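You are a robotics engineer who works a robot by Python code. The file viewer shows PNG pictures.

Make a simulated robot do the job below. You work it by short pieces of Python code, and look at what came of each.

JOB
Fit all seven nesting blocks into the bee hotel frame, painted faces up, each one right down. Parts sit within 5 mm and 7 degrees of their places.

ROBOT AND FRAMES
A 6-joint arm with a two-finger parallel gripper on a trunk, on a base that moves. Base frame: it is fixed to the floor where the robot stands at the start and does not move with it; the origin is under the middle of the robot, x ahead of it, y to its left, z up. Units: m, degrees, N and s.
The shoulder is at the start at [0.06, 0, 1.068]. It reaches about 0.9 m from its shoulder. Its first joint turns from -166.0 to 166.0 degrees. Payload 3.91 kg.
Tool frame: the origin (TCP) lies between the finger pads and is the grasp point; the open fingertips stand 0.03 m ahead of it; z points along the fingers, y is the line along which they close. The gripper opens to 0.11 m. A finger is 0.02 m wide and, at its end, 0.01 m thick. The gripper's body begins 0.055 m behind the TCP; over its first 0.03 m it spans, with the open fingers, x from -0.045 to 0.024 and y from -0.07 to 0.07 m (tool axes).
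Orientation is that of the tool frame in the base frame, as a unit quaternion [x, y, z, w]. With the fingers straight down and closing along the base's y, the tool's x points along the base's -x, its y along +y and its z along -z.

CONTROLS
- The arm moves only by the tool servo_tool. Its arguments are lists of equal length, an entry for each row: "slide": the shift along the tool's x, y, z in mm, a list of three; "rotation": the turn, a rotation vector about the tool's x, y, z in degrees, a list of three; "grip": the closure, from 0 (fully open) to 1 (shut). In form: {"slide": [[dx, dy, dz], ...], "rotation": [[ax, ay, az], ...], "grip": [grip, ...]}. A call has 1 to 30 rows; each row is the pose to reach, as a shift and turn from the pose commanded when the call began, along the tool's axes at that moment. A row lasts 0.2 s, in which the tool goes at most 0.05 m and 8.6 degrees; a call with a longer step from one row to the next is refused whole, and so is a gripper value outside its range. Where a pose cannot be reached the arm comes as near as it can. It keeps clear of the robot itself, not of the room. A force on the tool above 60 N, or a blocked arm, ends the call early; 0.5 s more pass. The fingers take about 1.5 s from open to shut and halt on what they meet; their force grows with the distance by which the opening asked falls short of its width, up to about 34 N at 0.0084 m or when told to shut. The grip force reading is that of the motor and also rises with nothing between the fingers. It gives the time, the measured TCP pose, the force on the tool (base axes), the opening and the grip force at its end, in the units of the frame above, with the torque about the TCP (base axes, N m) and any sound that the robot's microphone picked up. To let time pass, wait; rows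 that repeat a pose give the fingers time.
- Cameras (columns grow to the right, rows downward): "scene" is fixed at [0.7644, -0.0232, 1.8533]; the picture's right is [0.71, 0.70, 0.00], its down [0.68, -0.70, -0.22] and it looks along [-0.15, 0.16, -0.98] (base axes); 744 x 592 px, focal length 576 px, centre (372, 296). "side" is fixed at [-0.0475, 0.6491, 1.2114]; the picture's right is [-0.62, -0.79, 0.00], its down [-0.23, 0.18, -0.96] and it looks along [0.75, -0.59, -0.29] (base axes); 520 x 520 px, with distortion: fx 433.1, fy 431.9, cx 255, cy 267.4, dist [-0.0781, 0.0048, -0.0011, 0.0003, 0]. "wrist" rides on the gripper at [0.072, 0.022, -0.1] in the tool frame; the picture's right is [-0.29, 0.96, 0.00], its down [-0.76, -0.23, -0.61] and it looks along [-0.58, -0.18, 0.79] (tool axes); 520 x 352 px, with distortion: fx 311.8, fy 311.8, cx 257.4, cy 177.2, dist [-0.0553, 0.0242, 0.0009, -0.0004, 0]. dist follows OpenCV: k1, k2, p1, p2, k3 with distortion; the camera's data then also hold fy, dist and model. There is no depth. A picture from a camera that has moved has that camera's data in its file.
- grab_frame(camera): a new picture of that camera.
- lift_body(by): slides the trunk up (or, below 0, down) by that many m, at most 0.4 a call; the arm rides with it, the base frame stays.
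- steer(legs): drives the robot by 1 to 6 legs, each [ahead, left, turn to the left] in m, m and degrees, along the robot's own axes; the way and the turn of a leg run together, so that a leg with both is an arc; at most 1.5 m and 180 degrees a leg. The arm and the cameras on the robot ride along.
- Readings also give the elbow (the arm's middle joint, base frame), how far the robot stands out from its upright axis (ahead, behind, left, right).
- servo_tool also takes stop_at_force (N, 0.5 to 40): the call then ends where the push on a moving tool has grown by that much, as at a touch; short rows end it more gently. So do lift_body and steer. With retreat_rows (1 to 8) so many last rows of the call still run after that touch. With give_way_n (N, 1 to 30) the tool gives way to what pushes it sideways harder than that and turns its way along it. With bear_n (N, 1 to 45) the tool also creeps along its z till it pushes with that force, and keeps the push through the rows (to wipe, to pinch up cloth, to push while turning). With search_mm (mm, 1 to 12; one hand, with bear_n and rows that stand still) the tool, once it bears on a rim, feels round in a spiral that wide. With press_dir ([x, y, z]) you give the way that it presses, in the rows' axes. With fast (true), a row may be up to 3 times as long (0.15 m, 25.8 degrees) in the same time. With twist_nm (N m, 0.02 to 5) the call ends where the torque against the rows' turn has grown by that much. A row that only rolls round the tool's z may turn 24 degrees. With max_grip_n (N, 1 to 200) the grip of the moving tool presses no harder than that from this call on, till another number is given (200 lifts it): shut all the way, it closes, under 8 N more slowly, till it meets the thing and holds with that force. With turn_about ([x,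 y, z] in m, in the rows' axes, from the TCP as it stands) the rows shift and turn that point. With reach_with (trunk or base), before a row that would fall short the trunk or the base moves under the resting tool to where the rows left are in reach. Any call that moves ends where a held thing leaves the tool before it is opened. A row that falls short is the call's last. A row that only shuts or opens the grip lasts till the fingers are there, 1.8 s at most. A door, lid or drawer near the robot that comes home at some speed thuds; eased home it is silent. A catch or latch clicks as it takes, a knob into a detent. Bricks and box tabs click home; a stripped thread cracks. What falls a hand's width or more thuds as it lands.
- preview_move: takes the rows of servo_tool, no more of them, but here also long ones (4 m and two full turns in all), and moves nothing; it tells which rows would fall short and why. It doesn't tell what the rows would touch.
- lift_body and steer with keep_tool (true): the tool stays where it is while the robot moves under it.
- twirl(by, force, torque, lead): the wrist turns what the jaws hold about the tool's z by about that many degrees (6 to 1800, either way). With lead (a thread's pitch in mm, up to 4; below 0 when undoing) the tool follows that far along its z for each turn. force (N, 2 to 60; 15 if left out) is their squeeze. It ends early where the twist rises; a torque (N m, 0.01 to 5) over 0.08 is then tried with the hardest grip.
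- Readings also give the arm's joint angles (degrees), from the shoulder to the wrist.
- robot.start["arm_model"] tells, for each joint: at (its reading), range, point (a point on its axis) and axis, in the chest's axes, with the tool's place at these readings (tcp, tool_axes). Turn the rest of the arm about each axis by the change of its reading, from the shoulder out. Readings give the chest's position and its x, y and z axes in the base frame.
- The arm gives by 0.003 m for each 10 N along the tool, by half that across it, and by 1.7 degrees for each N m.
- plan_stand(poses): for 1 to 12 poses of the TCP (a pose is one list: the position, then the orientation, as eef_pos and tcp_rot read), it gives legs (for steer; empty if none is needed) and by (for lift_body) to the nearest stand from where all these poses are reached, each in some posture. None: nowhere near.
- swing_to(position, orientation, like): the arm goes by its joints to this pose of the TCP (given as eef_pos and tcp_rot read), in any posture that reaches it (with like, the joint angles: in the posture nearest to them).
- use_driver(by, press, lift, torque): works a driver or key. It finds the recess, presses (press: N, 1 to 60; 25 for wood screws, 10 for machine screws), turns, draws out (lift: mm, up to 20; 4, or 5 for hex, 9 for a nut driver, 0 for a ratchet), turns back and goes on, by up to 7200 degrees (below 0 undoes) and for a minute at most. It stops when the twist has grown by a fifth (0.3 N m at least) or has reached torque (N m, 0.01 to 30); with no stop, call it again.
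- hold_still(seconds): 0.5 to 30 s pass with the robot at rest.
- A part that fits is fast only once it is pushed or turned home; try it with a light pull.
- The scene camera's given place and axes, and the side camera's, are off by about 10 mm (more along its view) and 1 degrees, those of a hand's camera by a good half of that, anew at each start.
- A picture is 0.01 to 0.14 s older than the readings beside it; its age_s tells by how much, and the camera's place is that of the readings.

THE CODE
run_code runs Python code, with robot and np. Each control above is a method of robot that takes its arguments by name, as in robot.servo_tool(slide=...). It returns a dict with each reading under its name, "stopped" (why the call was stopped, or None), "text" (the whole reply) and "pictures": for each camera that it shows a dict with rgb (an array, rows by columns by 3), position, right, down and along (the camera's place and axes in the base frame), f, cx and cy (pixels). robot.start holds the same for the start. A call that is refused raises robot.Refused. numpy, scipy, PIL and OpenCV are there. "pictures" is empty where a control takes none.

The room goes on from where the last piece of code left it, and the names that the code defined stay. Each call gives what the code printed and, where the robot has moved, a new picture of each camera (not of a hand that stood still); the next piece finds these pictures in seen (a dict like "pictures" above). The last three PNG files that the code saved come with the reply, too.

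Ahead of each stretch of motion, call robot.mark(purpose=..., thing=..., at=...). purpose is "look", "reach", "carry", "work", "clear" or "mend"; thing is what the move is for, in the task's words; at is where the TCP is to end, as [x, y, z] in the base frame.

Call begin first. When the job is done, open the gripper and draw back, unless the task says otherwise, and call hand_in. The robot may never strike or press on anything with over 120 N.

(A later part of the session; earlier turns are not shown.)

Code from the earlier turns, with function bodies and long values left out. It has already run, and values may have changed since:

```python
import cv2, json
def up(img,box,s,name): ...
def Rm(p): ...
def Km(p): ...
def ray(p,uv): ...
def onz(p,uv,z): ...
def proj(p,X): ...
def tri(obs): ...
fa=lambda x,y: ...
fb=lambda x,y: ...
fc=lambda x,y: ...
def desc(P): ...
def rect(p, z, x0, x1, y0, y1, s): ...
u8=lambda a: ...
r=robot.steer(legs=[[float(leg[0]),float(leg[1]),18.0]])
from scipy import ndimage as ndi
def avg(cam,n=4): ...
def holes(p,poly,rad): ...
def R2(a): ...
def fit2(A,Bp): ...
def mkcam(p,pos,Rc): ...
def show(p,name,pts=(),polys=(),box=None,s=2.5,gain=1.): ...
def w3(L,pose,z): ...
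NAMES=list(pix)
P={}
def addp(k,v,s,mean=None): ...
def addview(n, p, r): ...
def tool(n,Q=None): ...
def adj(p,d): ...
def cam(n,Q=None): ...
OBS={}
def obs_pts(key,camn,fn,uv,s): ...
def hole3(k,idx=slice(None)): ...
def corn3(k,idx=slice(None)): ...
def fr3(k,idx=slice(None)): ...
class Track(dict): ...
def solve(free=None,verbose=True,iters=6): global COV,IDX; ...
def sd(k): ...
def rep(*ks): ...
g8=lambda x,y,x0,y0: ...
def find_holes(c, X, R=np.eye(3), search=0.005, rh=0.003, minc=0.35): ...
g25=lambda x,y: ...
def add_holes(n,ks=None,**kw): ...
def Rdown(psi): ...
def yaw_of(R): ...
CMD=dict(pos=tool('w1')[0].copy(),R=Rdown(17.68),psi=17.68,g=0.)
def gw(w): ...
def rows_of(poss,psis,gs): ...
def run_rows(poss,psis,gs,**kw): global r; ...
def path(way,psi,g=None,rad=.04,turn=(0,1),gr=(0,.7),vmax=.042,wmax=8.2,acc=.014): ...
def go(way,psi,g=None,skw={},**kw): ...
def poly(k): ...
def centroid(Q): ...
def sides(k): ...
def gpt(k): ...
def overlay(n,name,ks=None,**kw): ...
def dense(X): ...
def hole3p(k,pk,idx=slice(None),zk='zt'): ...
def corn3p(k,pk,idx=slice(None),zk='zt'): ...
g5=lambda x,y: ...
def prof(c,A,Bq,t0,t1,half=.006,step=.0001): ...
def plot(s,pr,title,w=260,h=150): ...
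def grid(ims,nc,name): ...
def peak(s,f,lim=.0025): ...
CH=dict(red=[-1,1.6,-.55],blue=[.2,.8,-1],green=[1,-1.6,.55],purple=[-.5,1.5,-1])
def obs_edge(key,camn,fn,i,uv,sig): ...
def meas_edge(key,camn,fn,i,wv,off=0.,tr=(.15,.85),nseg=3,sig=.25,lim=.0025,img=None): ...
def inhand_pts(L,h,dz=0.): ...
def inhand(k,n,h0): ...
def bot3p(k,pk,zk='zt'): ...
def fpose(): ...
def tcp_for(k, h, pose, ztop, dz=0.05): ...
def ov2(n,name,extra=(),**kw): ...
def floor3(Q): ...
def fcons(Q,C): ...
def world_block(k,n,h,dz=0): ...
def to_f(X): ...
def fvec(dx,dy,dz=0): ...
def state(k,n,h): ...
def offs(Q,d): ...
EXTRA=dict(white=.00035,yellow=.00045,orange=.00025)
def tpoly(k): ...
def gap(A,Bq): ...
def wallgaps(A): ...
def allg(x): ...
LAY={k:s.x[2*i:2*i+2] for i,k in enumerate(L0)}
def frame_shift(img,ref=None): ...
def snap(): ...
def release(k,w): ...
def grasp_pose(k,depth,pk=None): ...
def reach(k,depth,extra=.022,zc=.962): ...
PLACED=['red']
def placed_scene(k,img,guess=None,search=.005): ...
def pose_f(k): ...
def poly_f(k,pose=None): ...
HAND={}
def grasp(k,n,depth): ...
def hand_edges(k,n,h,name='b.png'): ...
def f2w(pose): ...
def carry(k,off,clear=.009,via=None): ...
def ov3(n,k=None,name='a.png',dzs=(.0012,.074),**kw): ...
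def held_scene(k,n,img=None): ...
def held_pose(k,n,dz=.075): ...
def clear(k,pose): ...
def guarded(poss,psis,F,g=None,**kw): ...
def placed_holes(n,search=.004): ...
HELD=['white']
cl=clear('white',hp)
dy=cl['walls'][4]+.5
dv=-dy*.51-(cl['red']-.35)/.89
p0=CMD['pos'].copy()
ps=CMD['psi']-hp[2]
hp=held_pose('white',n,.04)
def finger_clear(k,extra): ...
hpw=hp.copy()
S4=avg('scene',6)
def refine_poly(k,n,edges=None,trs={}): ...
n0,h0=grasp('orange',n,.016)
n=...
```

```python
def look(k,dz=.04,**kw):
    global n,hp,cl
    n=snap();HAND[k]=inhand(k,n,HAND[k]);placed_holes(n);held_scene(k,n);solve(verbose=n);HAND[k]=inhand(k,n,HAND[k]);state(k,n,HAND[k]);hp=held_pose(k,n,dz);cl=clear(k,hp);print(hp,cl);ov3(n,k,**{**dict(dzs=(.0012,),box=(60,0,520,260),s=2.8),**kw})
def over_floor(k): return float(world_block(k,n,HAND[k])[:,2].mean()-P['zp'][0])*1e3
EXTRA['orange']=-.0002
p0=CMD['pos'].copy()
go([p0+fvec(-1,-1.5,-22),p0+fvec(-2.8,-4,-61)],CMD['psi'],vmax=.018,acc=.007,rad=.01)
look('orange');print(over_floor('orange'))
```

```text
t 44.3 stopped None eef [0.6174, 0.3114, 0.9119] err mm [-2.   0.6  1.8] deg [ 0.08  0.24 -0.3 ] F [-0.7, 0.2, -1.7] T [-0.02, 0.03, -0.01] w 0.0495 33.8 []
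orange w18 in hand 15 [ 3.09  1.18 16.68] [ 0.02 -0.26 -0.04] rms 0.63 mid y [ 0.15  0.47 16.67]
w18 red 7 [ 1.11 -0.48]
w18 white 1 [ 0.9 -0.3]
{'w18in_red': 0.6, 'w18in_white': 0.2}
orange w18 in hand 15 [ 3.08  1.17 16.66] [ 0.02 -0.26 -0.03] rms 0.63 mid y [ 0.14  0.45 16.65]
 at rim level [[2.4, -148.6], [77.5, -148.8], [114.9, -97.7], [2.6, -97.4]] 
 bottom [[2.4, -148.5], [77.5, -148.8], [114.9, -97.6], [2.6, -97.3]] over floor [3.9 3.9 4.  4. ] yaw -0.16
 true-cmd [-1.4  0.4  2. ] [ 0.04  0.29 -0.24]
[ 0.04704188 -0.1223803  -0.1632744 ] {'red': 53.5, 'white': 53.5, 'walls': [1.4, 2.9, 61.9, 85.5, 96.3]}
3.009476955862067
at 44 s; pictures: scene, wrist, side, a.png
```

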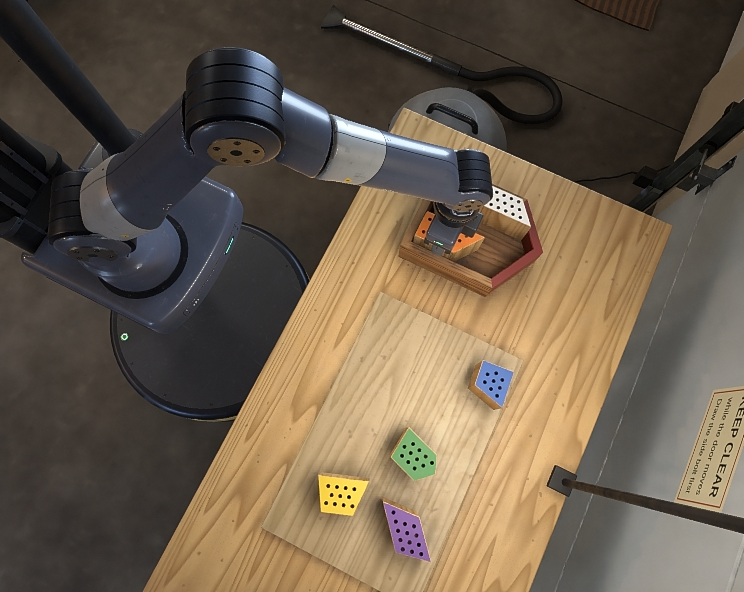

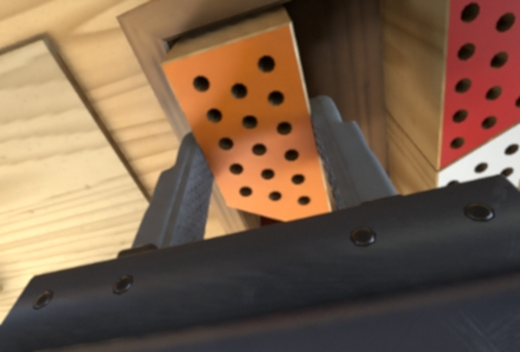

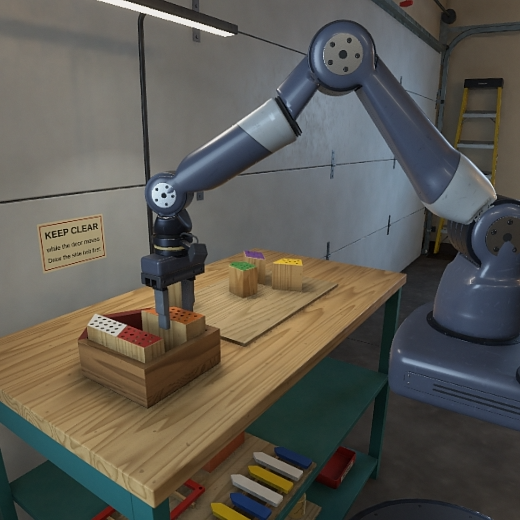

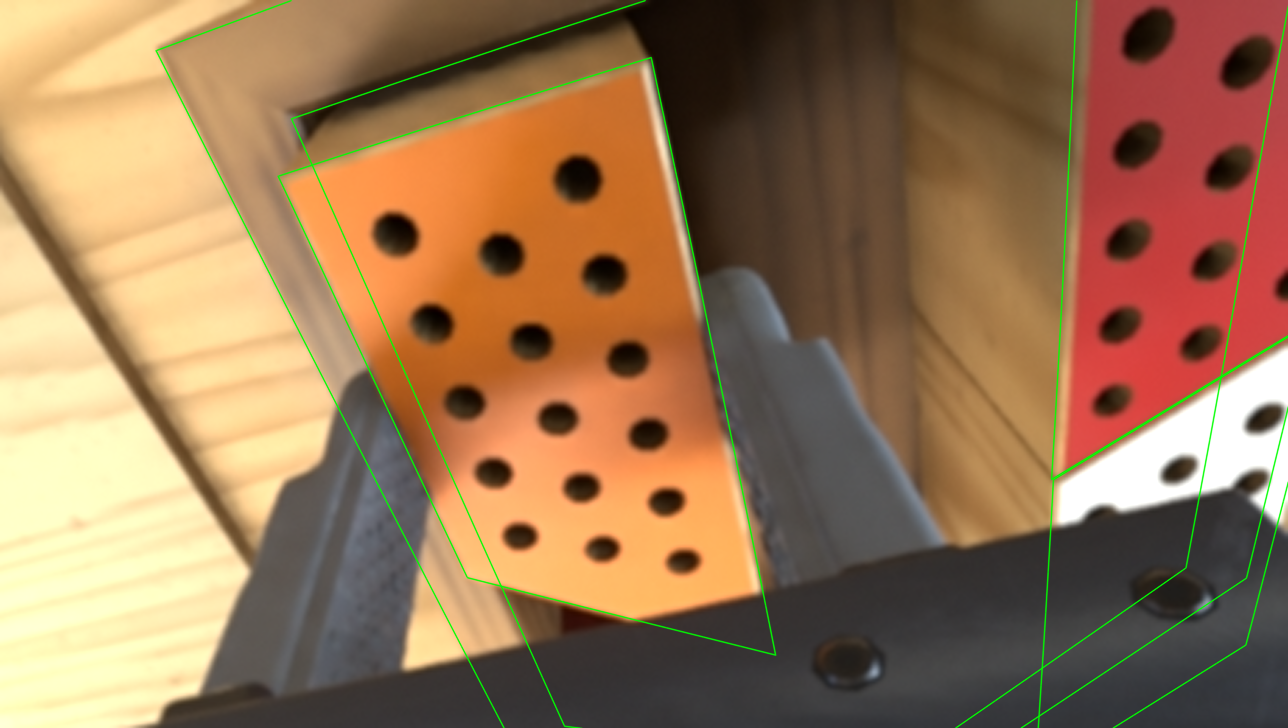

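```python
p0=CMD['pos'].copy();ps=CMD['psi']+.16
guarded([p0+fvec(-1.3,-2.4,-.8),p0+fvec(-2.3,-4.1,-1.5),p0+fvec(-2.3,-4.1,-2.5),p0+fvec(-2.3,-4.1,-3.5)],ps,6)
look('orange');print(over_floor('orange'),np.array(r['force'][:2])@R2(fpose()[2]))
```

```text
t 45.4 stopped None eef [0.6192, 0.3064, 0.9096] err mm [0.7 0.2 3. ] deg [0.06 0.36 0.01] F [-0.6, 2.7, -0.4] T [0.06, 0.04, -0.11] w 0.0495 34.4 []
orange w19 in hand 15 [ 3.08  1.17 16.66] [ 0.05 -0.25 -0.03] rms 0.61 mid y [ 0.14  0.46 16.65]
w19 red 5 [-1.67 -0.14]
{'w19in_red': 0.1}
orange w19 in hand 15 [ 3.08  1.19 16.67] [ 0.05 -0.25 -0.04] rms 0.61 mid y [ 0.14  0.48 16.65]
 at rim level [[1.6, -152.3], [76.8, -152.0], [113.9, -100.6], [1.6, -101.0]] 
 bottom [[1.6, -152.1], [76.8, -151.8], [113.9, -100.4], [1.6, -100.8]] over floor [1.3 1.3 1.5 1.5] yaw 0.21
 true-cmd [-0.3  1.4  2.9] [ 0.15  0.33 -0.03]
[ 0.04613228 -0.12570369  0.20539661] {'red': 56.5, 'white': 56.5, 'walls': [0.6, -0.5, 61.5, 88.2, 99.5]}
0.43577514674364437 [0.24549524 2.75494684]
at 45 s; pictures: scene, wrist, side, a.png
```

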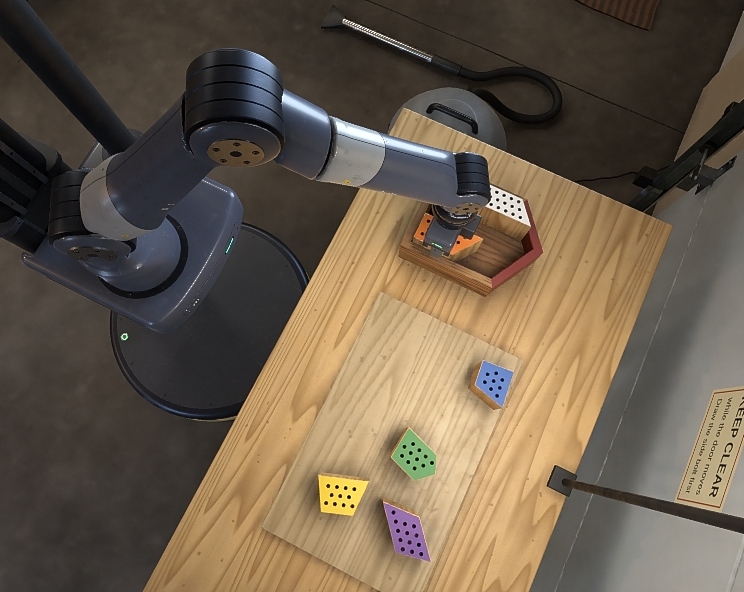

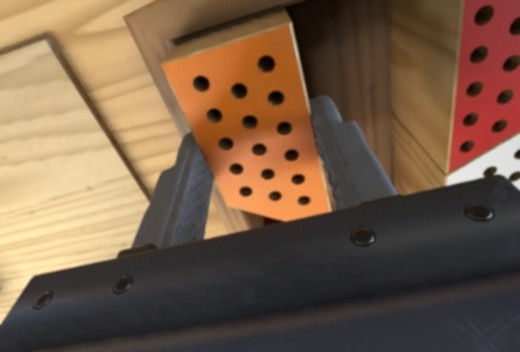

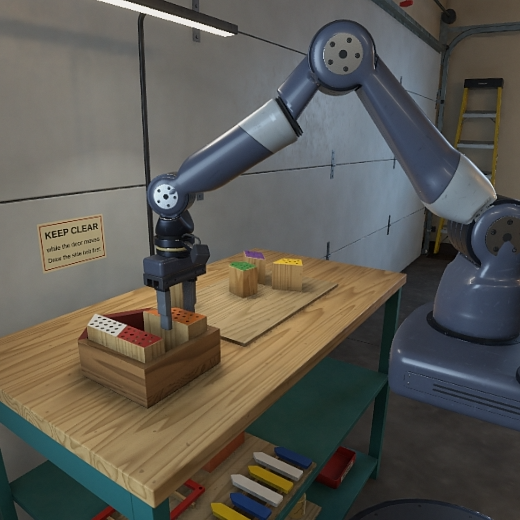

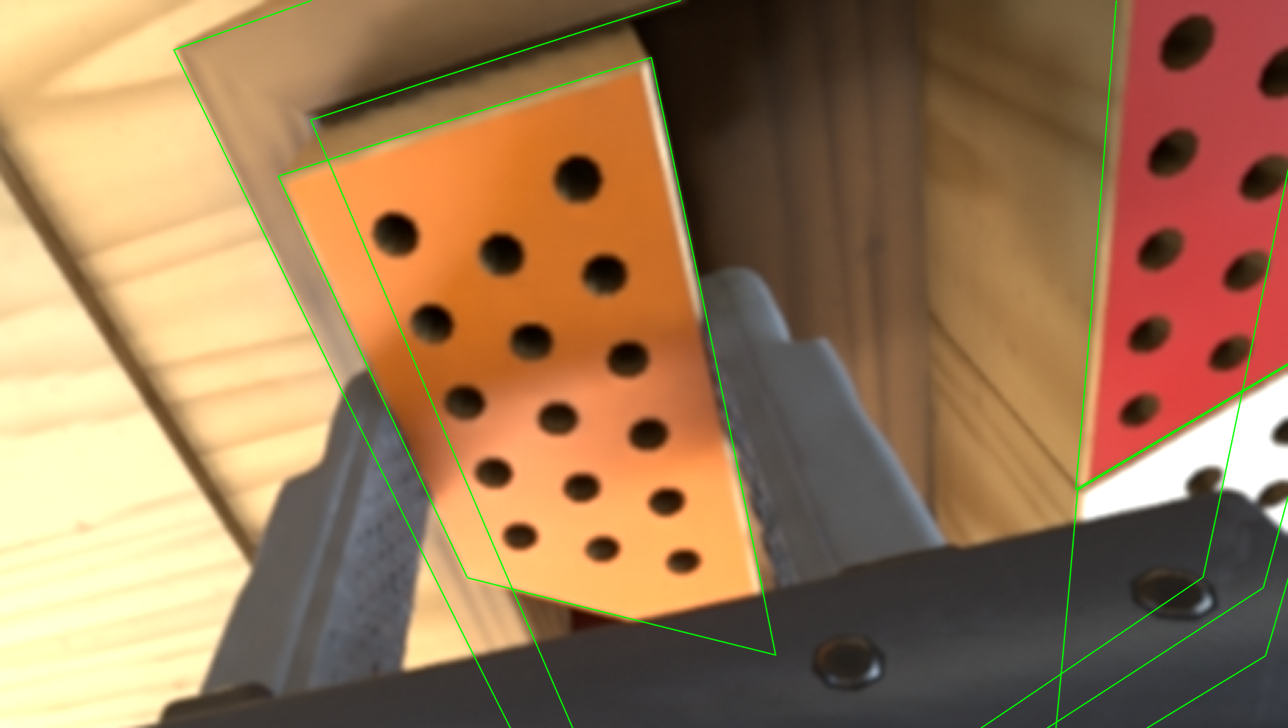

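```python
p0=CMD['pos'].copy();ps=CMD['psi']-.4
guarded([p0+fvec(-1.6,-.1,-.3),p0+fvec(-1.6,-.1,-1.2)],ps,8)
look('orange');print(over_floor('orange'),np.array(r['force'][:2])@R2(fpose()[2]))
```

```text
t 46.2 stopped None eef [0.6175, 0.3075, 0.9104] err mm [0.5 1.8 5. ] deg [ 0.02 -0.11  0.07] F [2.6, 0.8, 2.1] T [-0.03, -0.02, -0.03] w 0.0495 33.9 []
orange w20 in hand 15 [ 3.08  1.17 16.69] [ 0.02 -0.28 -0.05] rms 0.64 mid y [ 0.13  0.46 16.68]
w20 red 5 [0.57 0.59]
{'w20in_red': 0.4}
orange w20 in hand 15 [ 3.08  1.16 16.69] [ 0.02 -0.28 -0.05] rms 0.64 mid y [ 0.14  0.45 16.68]
 at rim level [[0.5, -152.4], [75.6, -152.4], [113.0, -101.2], [0.7, -101.1]] 
 bottom [[0.8, -152.5], [75.9, -152.5], [113.2, -101.3], [0.9, -101.2]] over floor [0.6 1.  1.1 0.5] yaw -0.05
 true-cmd [0.  1.6 3.5] [-0.11 -0.06  0.1 ]
[ 0.04520087 -0.12608023 -0.0477585 ] {'red': 57.1, 'white': 57.1, 'walls': [-0.4, -0.7, 61.9, 89.2, 100.1]}
-0.1656984440550069 [ 2.72018299 -0.02458636]
at 46 s; pictures: scene, wrist, side, a.png
```

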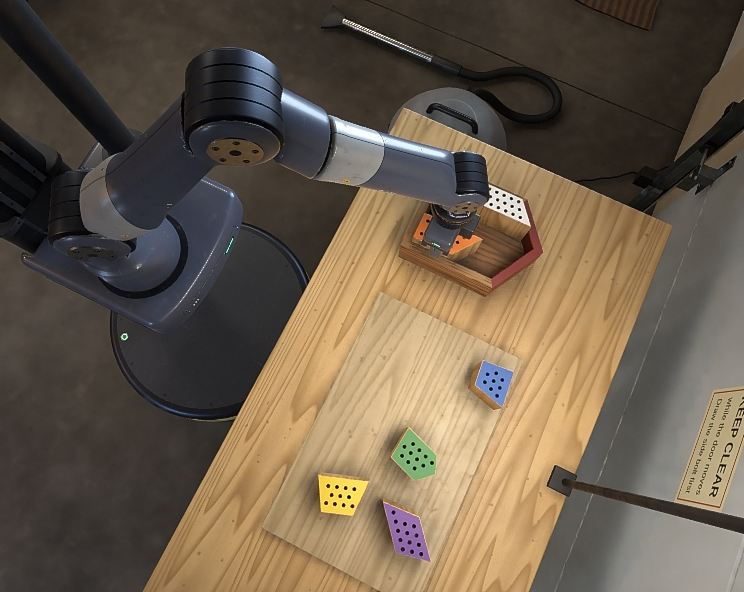

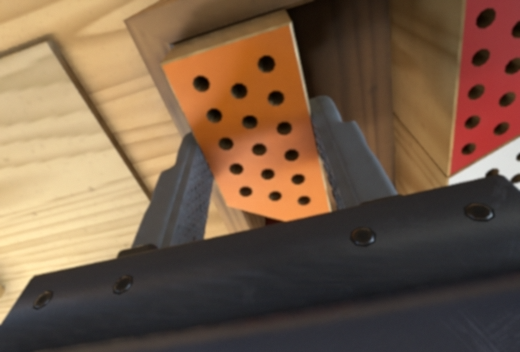

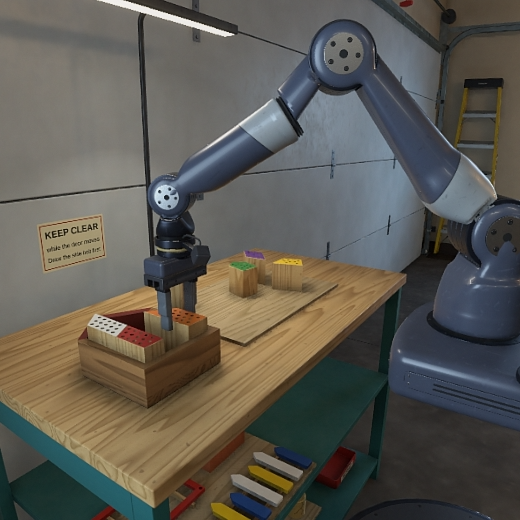

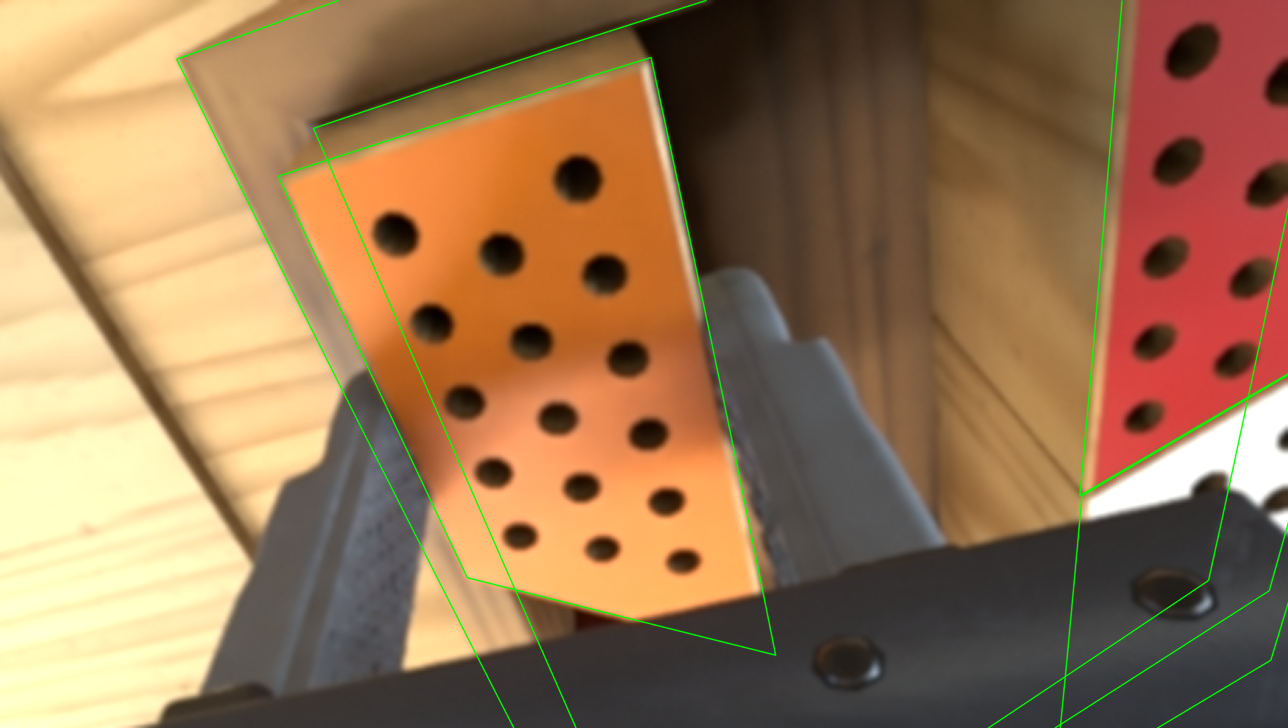

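```python
CMD['pos']+=np.array([-.5,.5,2.5])*1e-3
hpo=hp.copy()
release('orange',.064);HELD[0]=None;PLACED.append('orange');print(finger_clear('purple',.02))
n=reach('purple',.016,.02)
S5=avg('scene',6);frame_shift(S5['rgb']);placed_scene('orange',S5['rgb'],f2w(hpo))
refine_poly('purple',n);solve(verbose=n);refine_poly('purple',n);solve(verbose=n);rep('zp','v_'+n);print(*desc(poly('purple')),gpt('purple'))
for k in PLACED: print(k,pose_f(k),(poly_f(k)*1e3).round(1).tolist(),clear(k,pose_f(k)))
c=cam(n);show(c,'a.png',proj(c,hole3('purple')(P)),[proj(c,dense(corn3('purple')(P)-[0,0,.0012]))],box=(100,0,420,250),s=4)
```

```text
t 47.6 stopped None eef [0.6186, 0.3055, 0.9096] err mm [ 2.1 -0.7  1.7] deg [-0.11 -0.02 -0.06] F [0.0, 0.4, 0.0] T [-0.02, -0.01, -0.01] w 0.0645 0.1 []
[0.062 0.047]
t 51.8 stopped None eef [0.9049, -0.0938, 0.9319] err mm [ 0.6  0.5 -0.4] deg [ 0.08 -0.14  0.16] F [0.4, 0.1, 0.6] T [0.02, -0.02, -0.01] w 0.0706 0.0 []
w21 purple 13 [ 2.19 -3.19]
frame shift [('fout', 1, [0.68, -0.29]), ('fout', 3, [-0.01, -0.01]), ('fout', 0, [0.01, 0.11]), ('fin', 2, [-0.32, -0.16])]
orange scene holes 16 of 16
purple [[-1.6, -1.6, -1.7, -1.6], [-2.4, -2.3, -2.2, -2.1], [1.5, 1.5, 1.4, 1.5], [1.9, 1.9, 1.9, 1.9]]
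{'w21h_purple': 0.6, 'w21e_purple0': 0.1, 'w21e_purple1': 0.2, 'w21e_purple2': 0.2, 'w21e_purple3': 0.2}
purple [[0.0, 0.0, -0.0, -0.0], [-0.1, -0.1, -0.0, 0.0], [0.0, -0.0, -0.1, -0.0], [-0.0, -0.0, -0.0, -0.0]]
{'w21h_purple': 0.6, 'w21e_purple0': 0.1, 'w21e_purple1': 0.2, 'w21e_purple2': 0.2, 'w21e_purple3': 0.2}
zp [0.8926] +- [0.001]
v_w21 [ 0.0002 -0.0013  0.0001 -0.0007 -0.0004  0.0004] +- [0.0003 0.0003 0.0002 0.0016 0.0016 0.0013]
L [79.  57.9 69.1 63.3] ang [ 53.4 118.8  61.2 126.6] dir [   0.    61.2  180.  -126.6] A 3759 (array([-0.00409643,  0.0007787 ]), np.float64(0.05076523042880426), (np.float64(-0.02188460987936624), np.float64(0.019340525193838224)))
red [ 0.04167251 -0.02350859 -0.29331164] [[0.7, -1.1], [0.3, -43.8], [88.9, -44.3], [67.3, -1.5]] {'white': -0.1, 'orange': 57.0, 'walls': [-0.9, 107.1, 109.9, 62.3, -0.1]}
white [ 0.12052052 -0.02286555  0.12019483] [[180.0, -44.1], [146.3, -1.6], [67.3, -1.8], [88.9, -44.3]] {'red': -0.1, 'orange': 57.0, 'walls': [66.1, 107.1, 30.0, 0.6, 0.4]}
orange [ 0.04468444 -0.12589118 -0.11581938] [[0.3, -151.9], [75.0, -152.1], [112.1, -101.3], [0.5, -101.1]] {'red': 57.0, 'white': 57.0, 'walls': [-0.9, -0.7, 62.2, 89.5, 99.9]}
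at 52 s; pictures: scene, wrist, side, a.png
```

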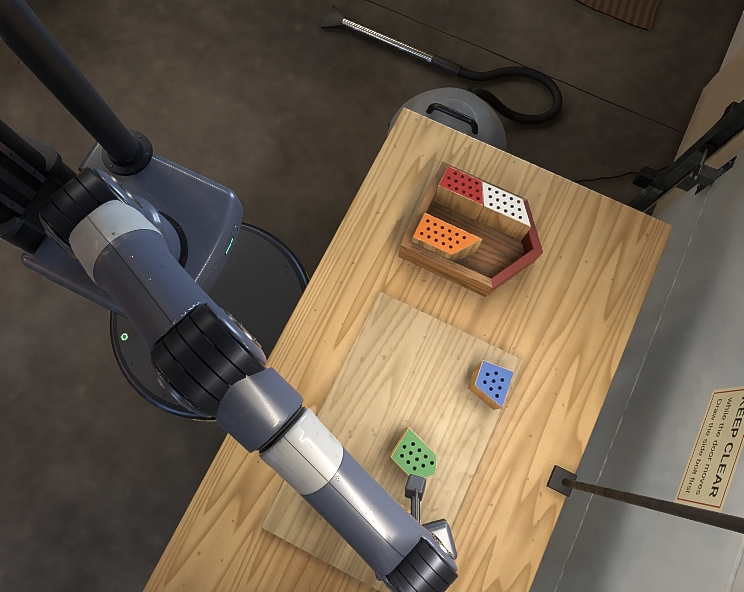

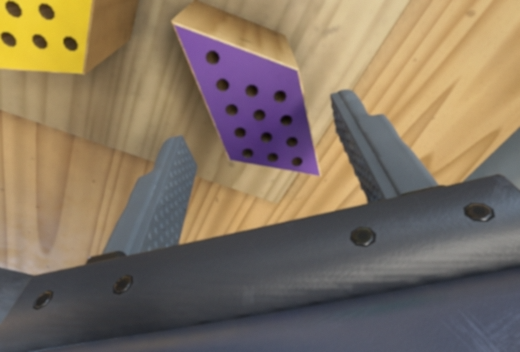

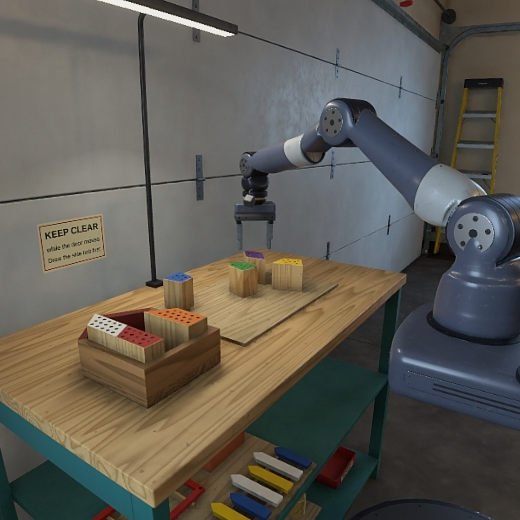

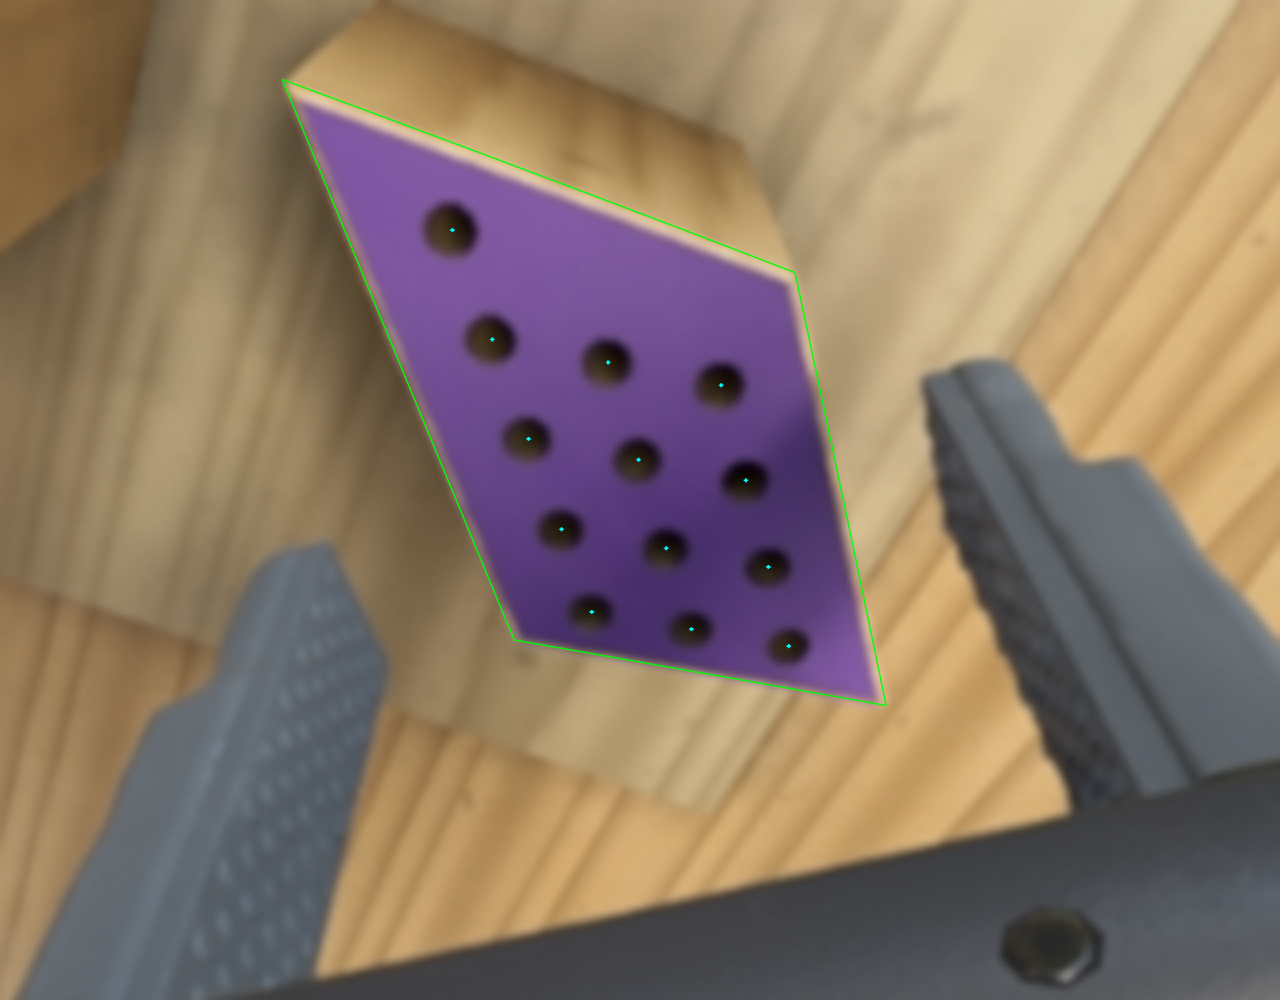

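```python
CHAM=np.array([.4,.4,.6,.8,1.1])*1e-3
n0,h0=grasp('purple',n,.016)
if 'purple' in HAND and .045<r['width']<.055:
    HELD[0]='purple';print(clear('purple',np.r_[LAY['purple'],0]))
    n=carry('purple',(3,1.5),clear=.008);placed_holes(n);held_scene('purple',n);solve(verbose=n);state('purple',n,HAND['purple']);hp=held_pose('purple',n);print(hp,clear('purple',hp));ov3(n,'purple',box=(60,0,520,260),s=2.8)
```

```text
t 53.1 stopped None eef [0.9037, -0.093, 0.894] err mm [-0.4  0.2 -0.5] deg [ 0.    0.   -0.17] F [0.2, 0.7, -1.2] T [0.03, -0.01, -0.01] w 0.0706 0.1 []
purple w22 in hand 13 [-4.94 -1.27 13.59] [-0.31  0.53 -0.24] rms 1.14 mid y [-0.84 -0.5  13.55]
t 54.3 stopped None eef [0.9036, -0.0926, 0.8944] err mm [-0.5  0.6 -0.1] deg [ 0.    0.   -0.17] F [1.3, -1.0, 1.8] T [0.0, 0.0, 0.0] w 0.0496 33.3 []
purple w23 in hand 11 [-4.79 -0.62 13.89] [-0.57  0.53 -0.09] rms 1.25 mid y [-0.7   0.15 13.84]
{'red': 56.8, 'white': 56.9, 'orange': 1.5, 'walls': [76.6, 0.1, -0.5, 33.1, 100.0]}
t 58.9 stopped None eef [0.6996, 0.3347, 0.9875] err mm [-0.4 -0.3 -1.4] deg [-0.02  0.11 -0.04] F [-0.2, -0.7, -1.4] T [0.03, -0.02, -0.02] w 0.0496 33.3 []
purple w24 in hand 10 [-4.82 -0.67 13.76] [ 0.15 -0.25 -0.21] rms 2.06 mid y [-0.72  0.09 13.78]
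w24 white 8 [ 1.12 -0.44]
scene sees held 1 [ 0.18 -0.7   0.  ]
{'w24in_white': 0.1, 'w24S_held': 0.3}
 at rim level [[80.7, -151.3], [159.7, -151.2], [187.5, -100.4], [118.4, -100.5]] 
 bottom [[80.8, -151.4], [159.8, -151.4], [187.7, -100.6], [118.5, -100.6]] over floor [81.8 82.  82.  81.8] yaw 0.03
 true-cmd [ 0.2 -0.2 -1.5] [-0.03  0.11 -0.08]
[ 0.14042506 -0.12676756  0.03298789] {'red': 57.4, 'white': 56.4, 'orange': 4.3, 'walls': [80.4, 0.6, -3.5, 29.8, 99.5]}
at 59 s; pictures: scene, wrist, side, a.png
```

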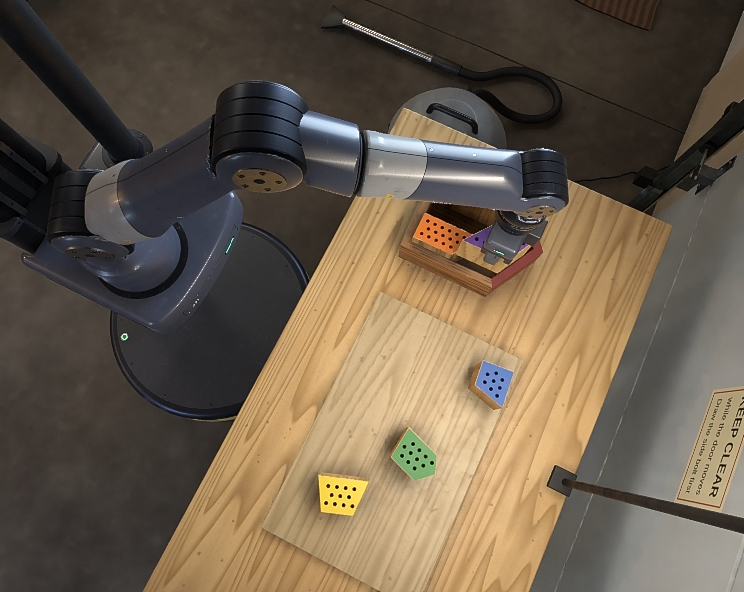

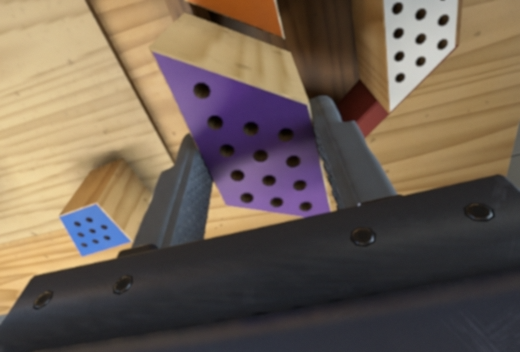

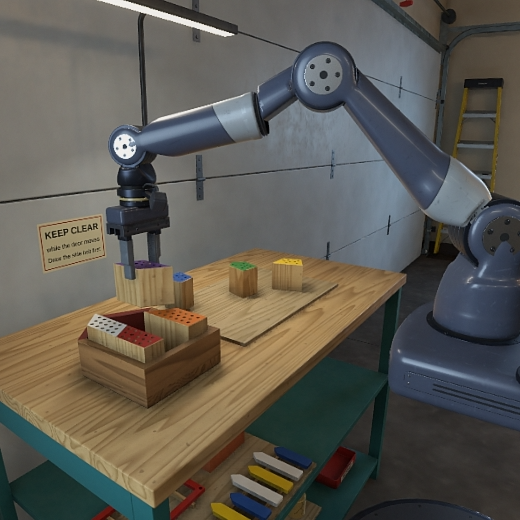

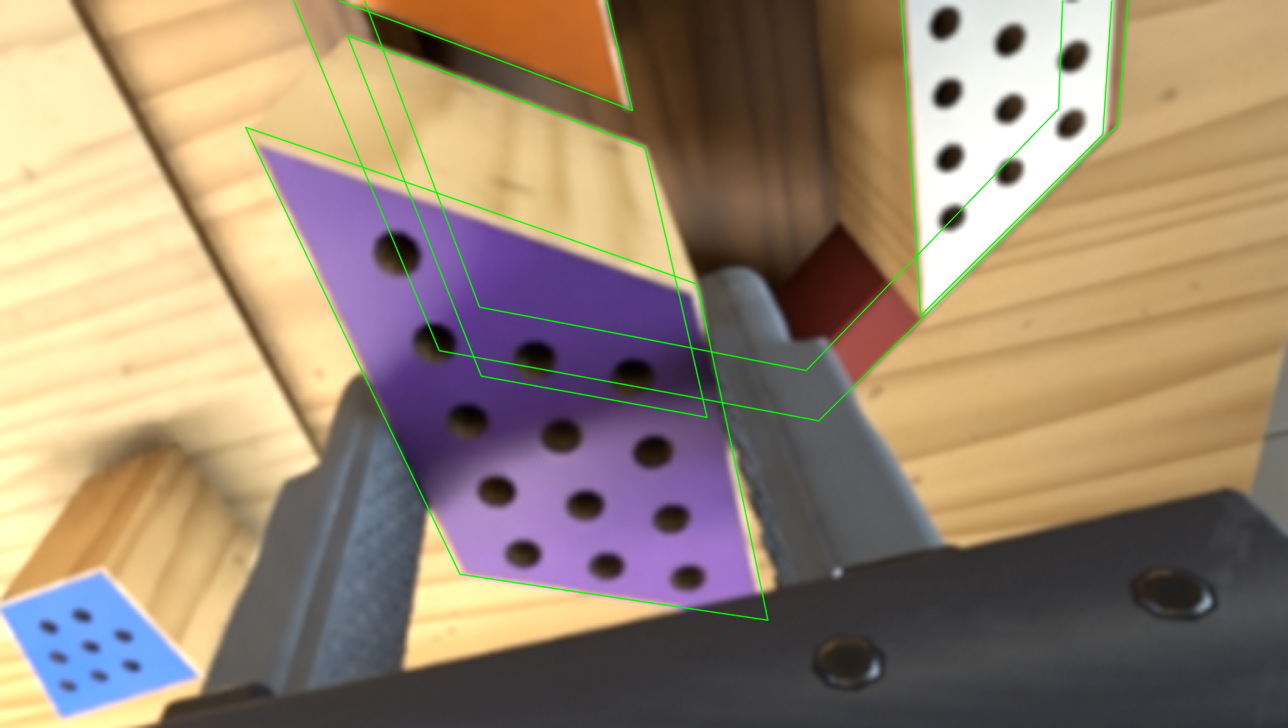

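```python
find_holes0=find_holes
def find_holes(c,X,R=np.eye(3),search=.005,rh=.003,minc=.35):
    if c.get('cam')!='wrist' and c['rgb'].shape[0]!=352: return find_holes0(c,X,R,search,rh,minc)
    g=c['rgb'].max(2).astype(np.float32);h,w=g.shape;idx=[];uv=[]
    a=np.arange(-.0066,.00661,.0003);A,Bq=np.meshgrid(a,a);rr=np.hypot(A,Bq)
    an=np.linspace(0,2*np.pi,32,endpoint=False);U=np.c_[np.cos(an),np.sin(an)];rs=np.arange(.001,.0056,.00005)
    for i,x in enumerate(X):
        x0=x.copy();ok=True;cc=(x-c['position'])@Rm(c).T
        if cc[2]<.03 or np.hypot(*cc[:2])/cc[2]>1.15: continue
        q=proj(c,x)[0]
        if not(3<q[0]<w-4 and 3<q[1]<h-4): continue
        for it in range(4):
            q=proj(c,x+np.c_[A.ravel(),Bq.ravel()]@R[:,:2].T).astype(np.float32)
            im=cv2.remap(g,q[:,0].reshape(A.shape),q[:,1].reshape(A.shape),cv2.INTER_LINEAR,borderMode=cv2.BORDER_REPLICATE)
            bg=np.median(im[(rr>.0052)&(rr<.0062)]);wt=np.clip(bg*.75-im,0,None)*(rr<.006)
            if wt.sum()<=0: ok=False;break
            x=x+R[:,:2]@np.array([(wt*A).sum(),(wt*Bq).sum()])/wt.sum()
        if not ok or im[rr<.0012].mean()>bg*(1-minc): continue
        for it in range(2):
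            pts=(U[:,None]*rs[None,:,None]).reshape(-1,2);q=proj(c,x+pts@R[:,:2].T).astype(np.float32).reshape(32,-1,2)
            m=q[:,rs<.004]
            if m.min()<0 or m[...,0].max()>w-1 or m[...,1].max()>h-1: ok=False;break
            im=ndi.map_coordinates(g,[q[...,1],q[...,0]],order=1,mode='nearest');d=ndi.gaussian_filter1d(im,5,axis=1,order=1,mode='nearest');d[:,(rs<.0017)|(rs>.0047)]=0
            wt=np.clip(d-.5*d.max(1,keepdims=True),0,None)+1e-9;re_=(wt*rs).sum(1)/wt.sum(1)
            Mx=np.c_[U,np.ones(32)];s_=np.linalg.lstsq(Mx,re_,rcond=None)[0];res=np.std(re_-Mx@s_);x=x+R[:,:2]@s_[:2]
        if ok and res<.0002 and .0026<s_[2]<.0038 and np.linalg.norm(x-x0)<search: idx.append(i);uv.append(proj(c,x)[0])
    return idx,np.array(uv)
for nn in('w22','w23','w24'): HAND['purple']=inhand('purple',nn,HAND['purple'])
placed_holes(n);add_holes(n,['blue'])
def pl3(k): return corn3p(k,'in_'+k,zk='zp')
print(meas_edge(n+'e_or1',n,pl3('orange'),1,[-1,0,1],.0011,tr=(.3,.9),sig=.5),meas_edge(n+'e_or2',n,pl3('orange'),2,CH['orange'],.0011,tr=(.04,.15),nseg=2,sig=.5))
solve(verbose=n);hp=held_pose('purple',n);cl=clear('purple',hp);print(hp,cl)
dy=1.-cl['walls'][1];dv=-(cl['orange']-.7-dy*.59)/.805;print(dv,dy)
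p0=CMD['pos'].copy();ps=CMD['psi']-hp[2]
run_rows([p0+fvec(dv*.1,dy*.3,-4),p0+fvec(dv*.35,dy*.7,-12),p0+fvec(dv*.75,dy,-20),p0+fvec(dv,dy,-25),p0+fvec(dv,dy,-27)],[ps]*5,[1]*5)
look('purple',.075,dzs=(.0012,.074));print(np.array(r['force'][:2])@R2(fpose()[2]))
```

```text
purple w22 in hand 10 [-5.1  -1.59 13.3 ] [-0.05  0.1  -0.27] rms 0.74 mid y [-1.   -0.83 13.29]
purple w23 in hand 12 [-4.72 -0.81 13.19] [ 0.    0.25 -0.25] rms 0.72 mid y [-0.62 -0.05 13.17]
purple w24 in hand 12 [-4.72 -0.8  13.21] [-0.13  0.45 -0.22] rms 0.8 mid y [-0.62 -0.03 13.17]
w24 white 9 [ 0.19 -0.07]
w24 blue 8 [-0.03  0.09]
[0.3, 0.3, 0.4] [-0.8, -0.8]
{'w24in_white': 0.2, 'w24S_held': 0.5, 'w24h_blue': 0.2, 'w24e_or1': 0.3, 'w24e_or2': 1.5}
[ 0.1394437  -0.12649499  0.01332506] {'red': 56.4, 'white': 56.1, 'orange': 3.2, 'walls': [79.4, 0.9, -2.6, 30.5, 99.2]}
-3.0322981366459625 0.09999999999999998
t 60.2 stopped None eef [0.6989, 0.3344, 0.9624] err mm [1.8 0.2 0.5] deg [-0.02  0.11 -0.03] F [0.3, 0.4, -1.2] T [0.0, 0.02, 0.02] w 0.0496 34.0 []
purple w25 in hand 12 [-4.69 -0.77 13.18] [ 0.01  0.4  -0.19] rms 0.88 mid y [-0.59 -0.   13.15]
w25 white 9 [-2.5  2.5]
scene sees held 1 [-1.42  0.4   0.  ]
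{'w25in_white': 0.3, 'w25S_held': 0.5}
purple w25 in hand 12 [-4.7  -0.75 13.2 ] [-0.    0.4  -0.18] rms 0.88 mid y [-0.6   0.01 13.17]
 at rim level [[77.8, -150.6], [156.7, -150.5], [184.6, -99.7], [115.5, -99.8]] 
 bottom [[77.3, -150.5], [156.2, -150.4], [184.1, -99.6], [115.0, -99.7]] over floor [57.5 56.7 56.5 57.2] yaw 0.08
 true-cmd [ 0.6  0.5 -0.1] [ 0.03  0.19 -0.01]
[ 0.13687014 -0.12584405  0.07590162] {'red': 55.4, 'white': 55.5, 'orange': 0.8, 'walls': [76.9, 1.5, 0.1, 32.1, 98.5]}
[0.40699468 0.29043989]
at 60 s; pictures: scene, wrist, side, a.png
```

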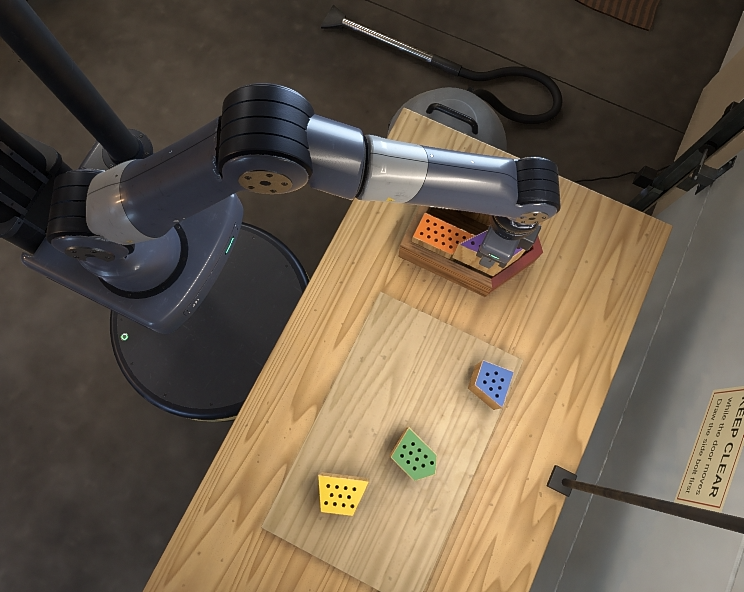

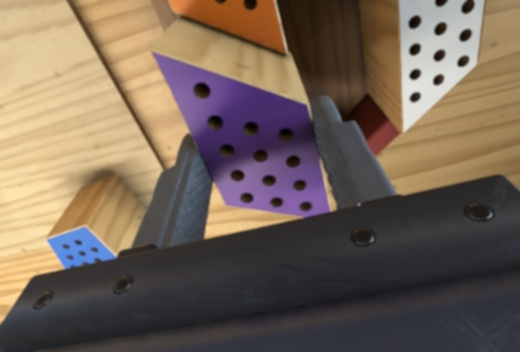

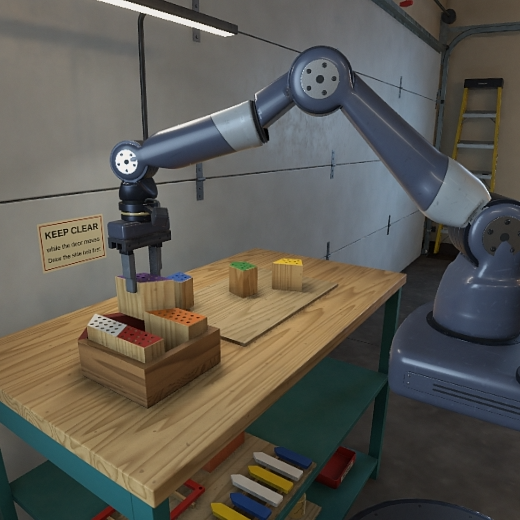

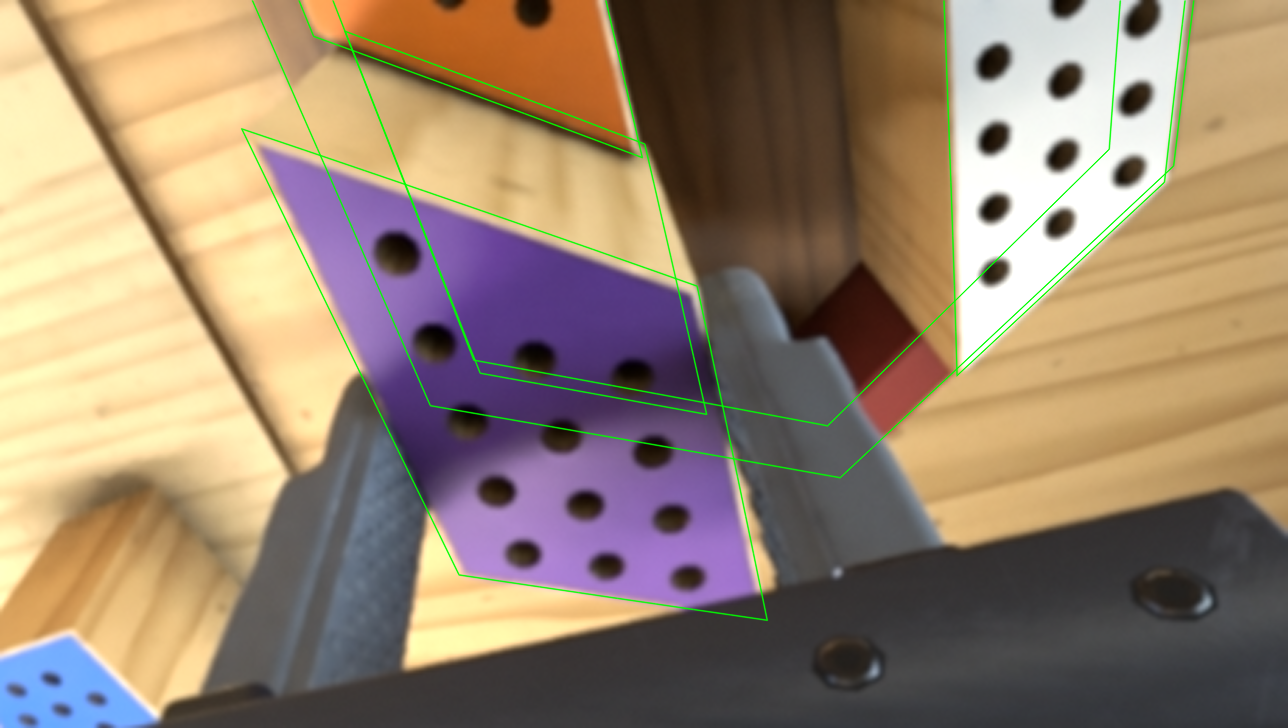

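```python
p0=CMD['pos'].copy();ps=CMD['psi']-.05;dz=over_floor('purple');print(dz)
guarded([p0+fvec(-1.05,-.7,-3.5),p0+fvec(-1.05,-.7,-14),p0+fvec(-1.2,-.8,-dz+3)],ps,8)
look('purple',.05);print(over_floor('purple'),np.array(r['force'][:2])@R2(fpose()[2]))
```

```text
55.96120937487248
t 62.9 stopped None eef [0.695, 0.3312, 0.9095] err mm [-1.2 -1.9  0.6] deg [-0.02  0.11  0.02] F [0.0, -0.5, -1.1] T [-0.03, -0.08, 0.04] w 0.0496 33.1 []
purple w26 in hand 11 [-4.76 -0.78 13.29] [-0.06  0.36 -0.19] rms 0.6 mid y [-0.66 -0.01 13.26]
w26 white 7 [-0.07  2.32]
w26 orange 3 [1.   2.72]
scene sees held 1 [-0.76 -0.19 -0.  ]
{'w26in_white': 0.3, 'w26in_orange': 0.7, 'w26S_held': 0.3}
purple w26 in hand 11 [-4.75 -0.77 13.32] [-0.06  0.35 -0.19] rms 0.59 mid y [-0.65 -0.   13.3 ]
 at rim level [[73.9, -152.8], [152.8, -152.7], [180.7, -101.9], [111.6, -102.0]] 
 bottom [[73.4, -152.7], [152.4, -152.6], [180.3, -101.8], [111.1, -101.9]] over floor [4.1 3.4 3.2 3.8] yaw 0.07
 true-cmd [-1.6 -1.5 -0.3] [-0.04  0.15  0.02]
[ 0.13325302 -0.12807692  0.06592462] {'red': 57.6, 'white': 57.7, 'orange': -0.8, 'walls': [73.2, -0.7, 2.2, 36.3, 100.8]}
2.6169754798042177 [-0.15132315 -0.47655147]
at 63 s; pictures: scene, wrist, side, a.png
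```

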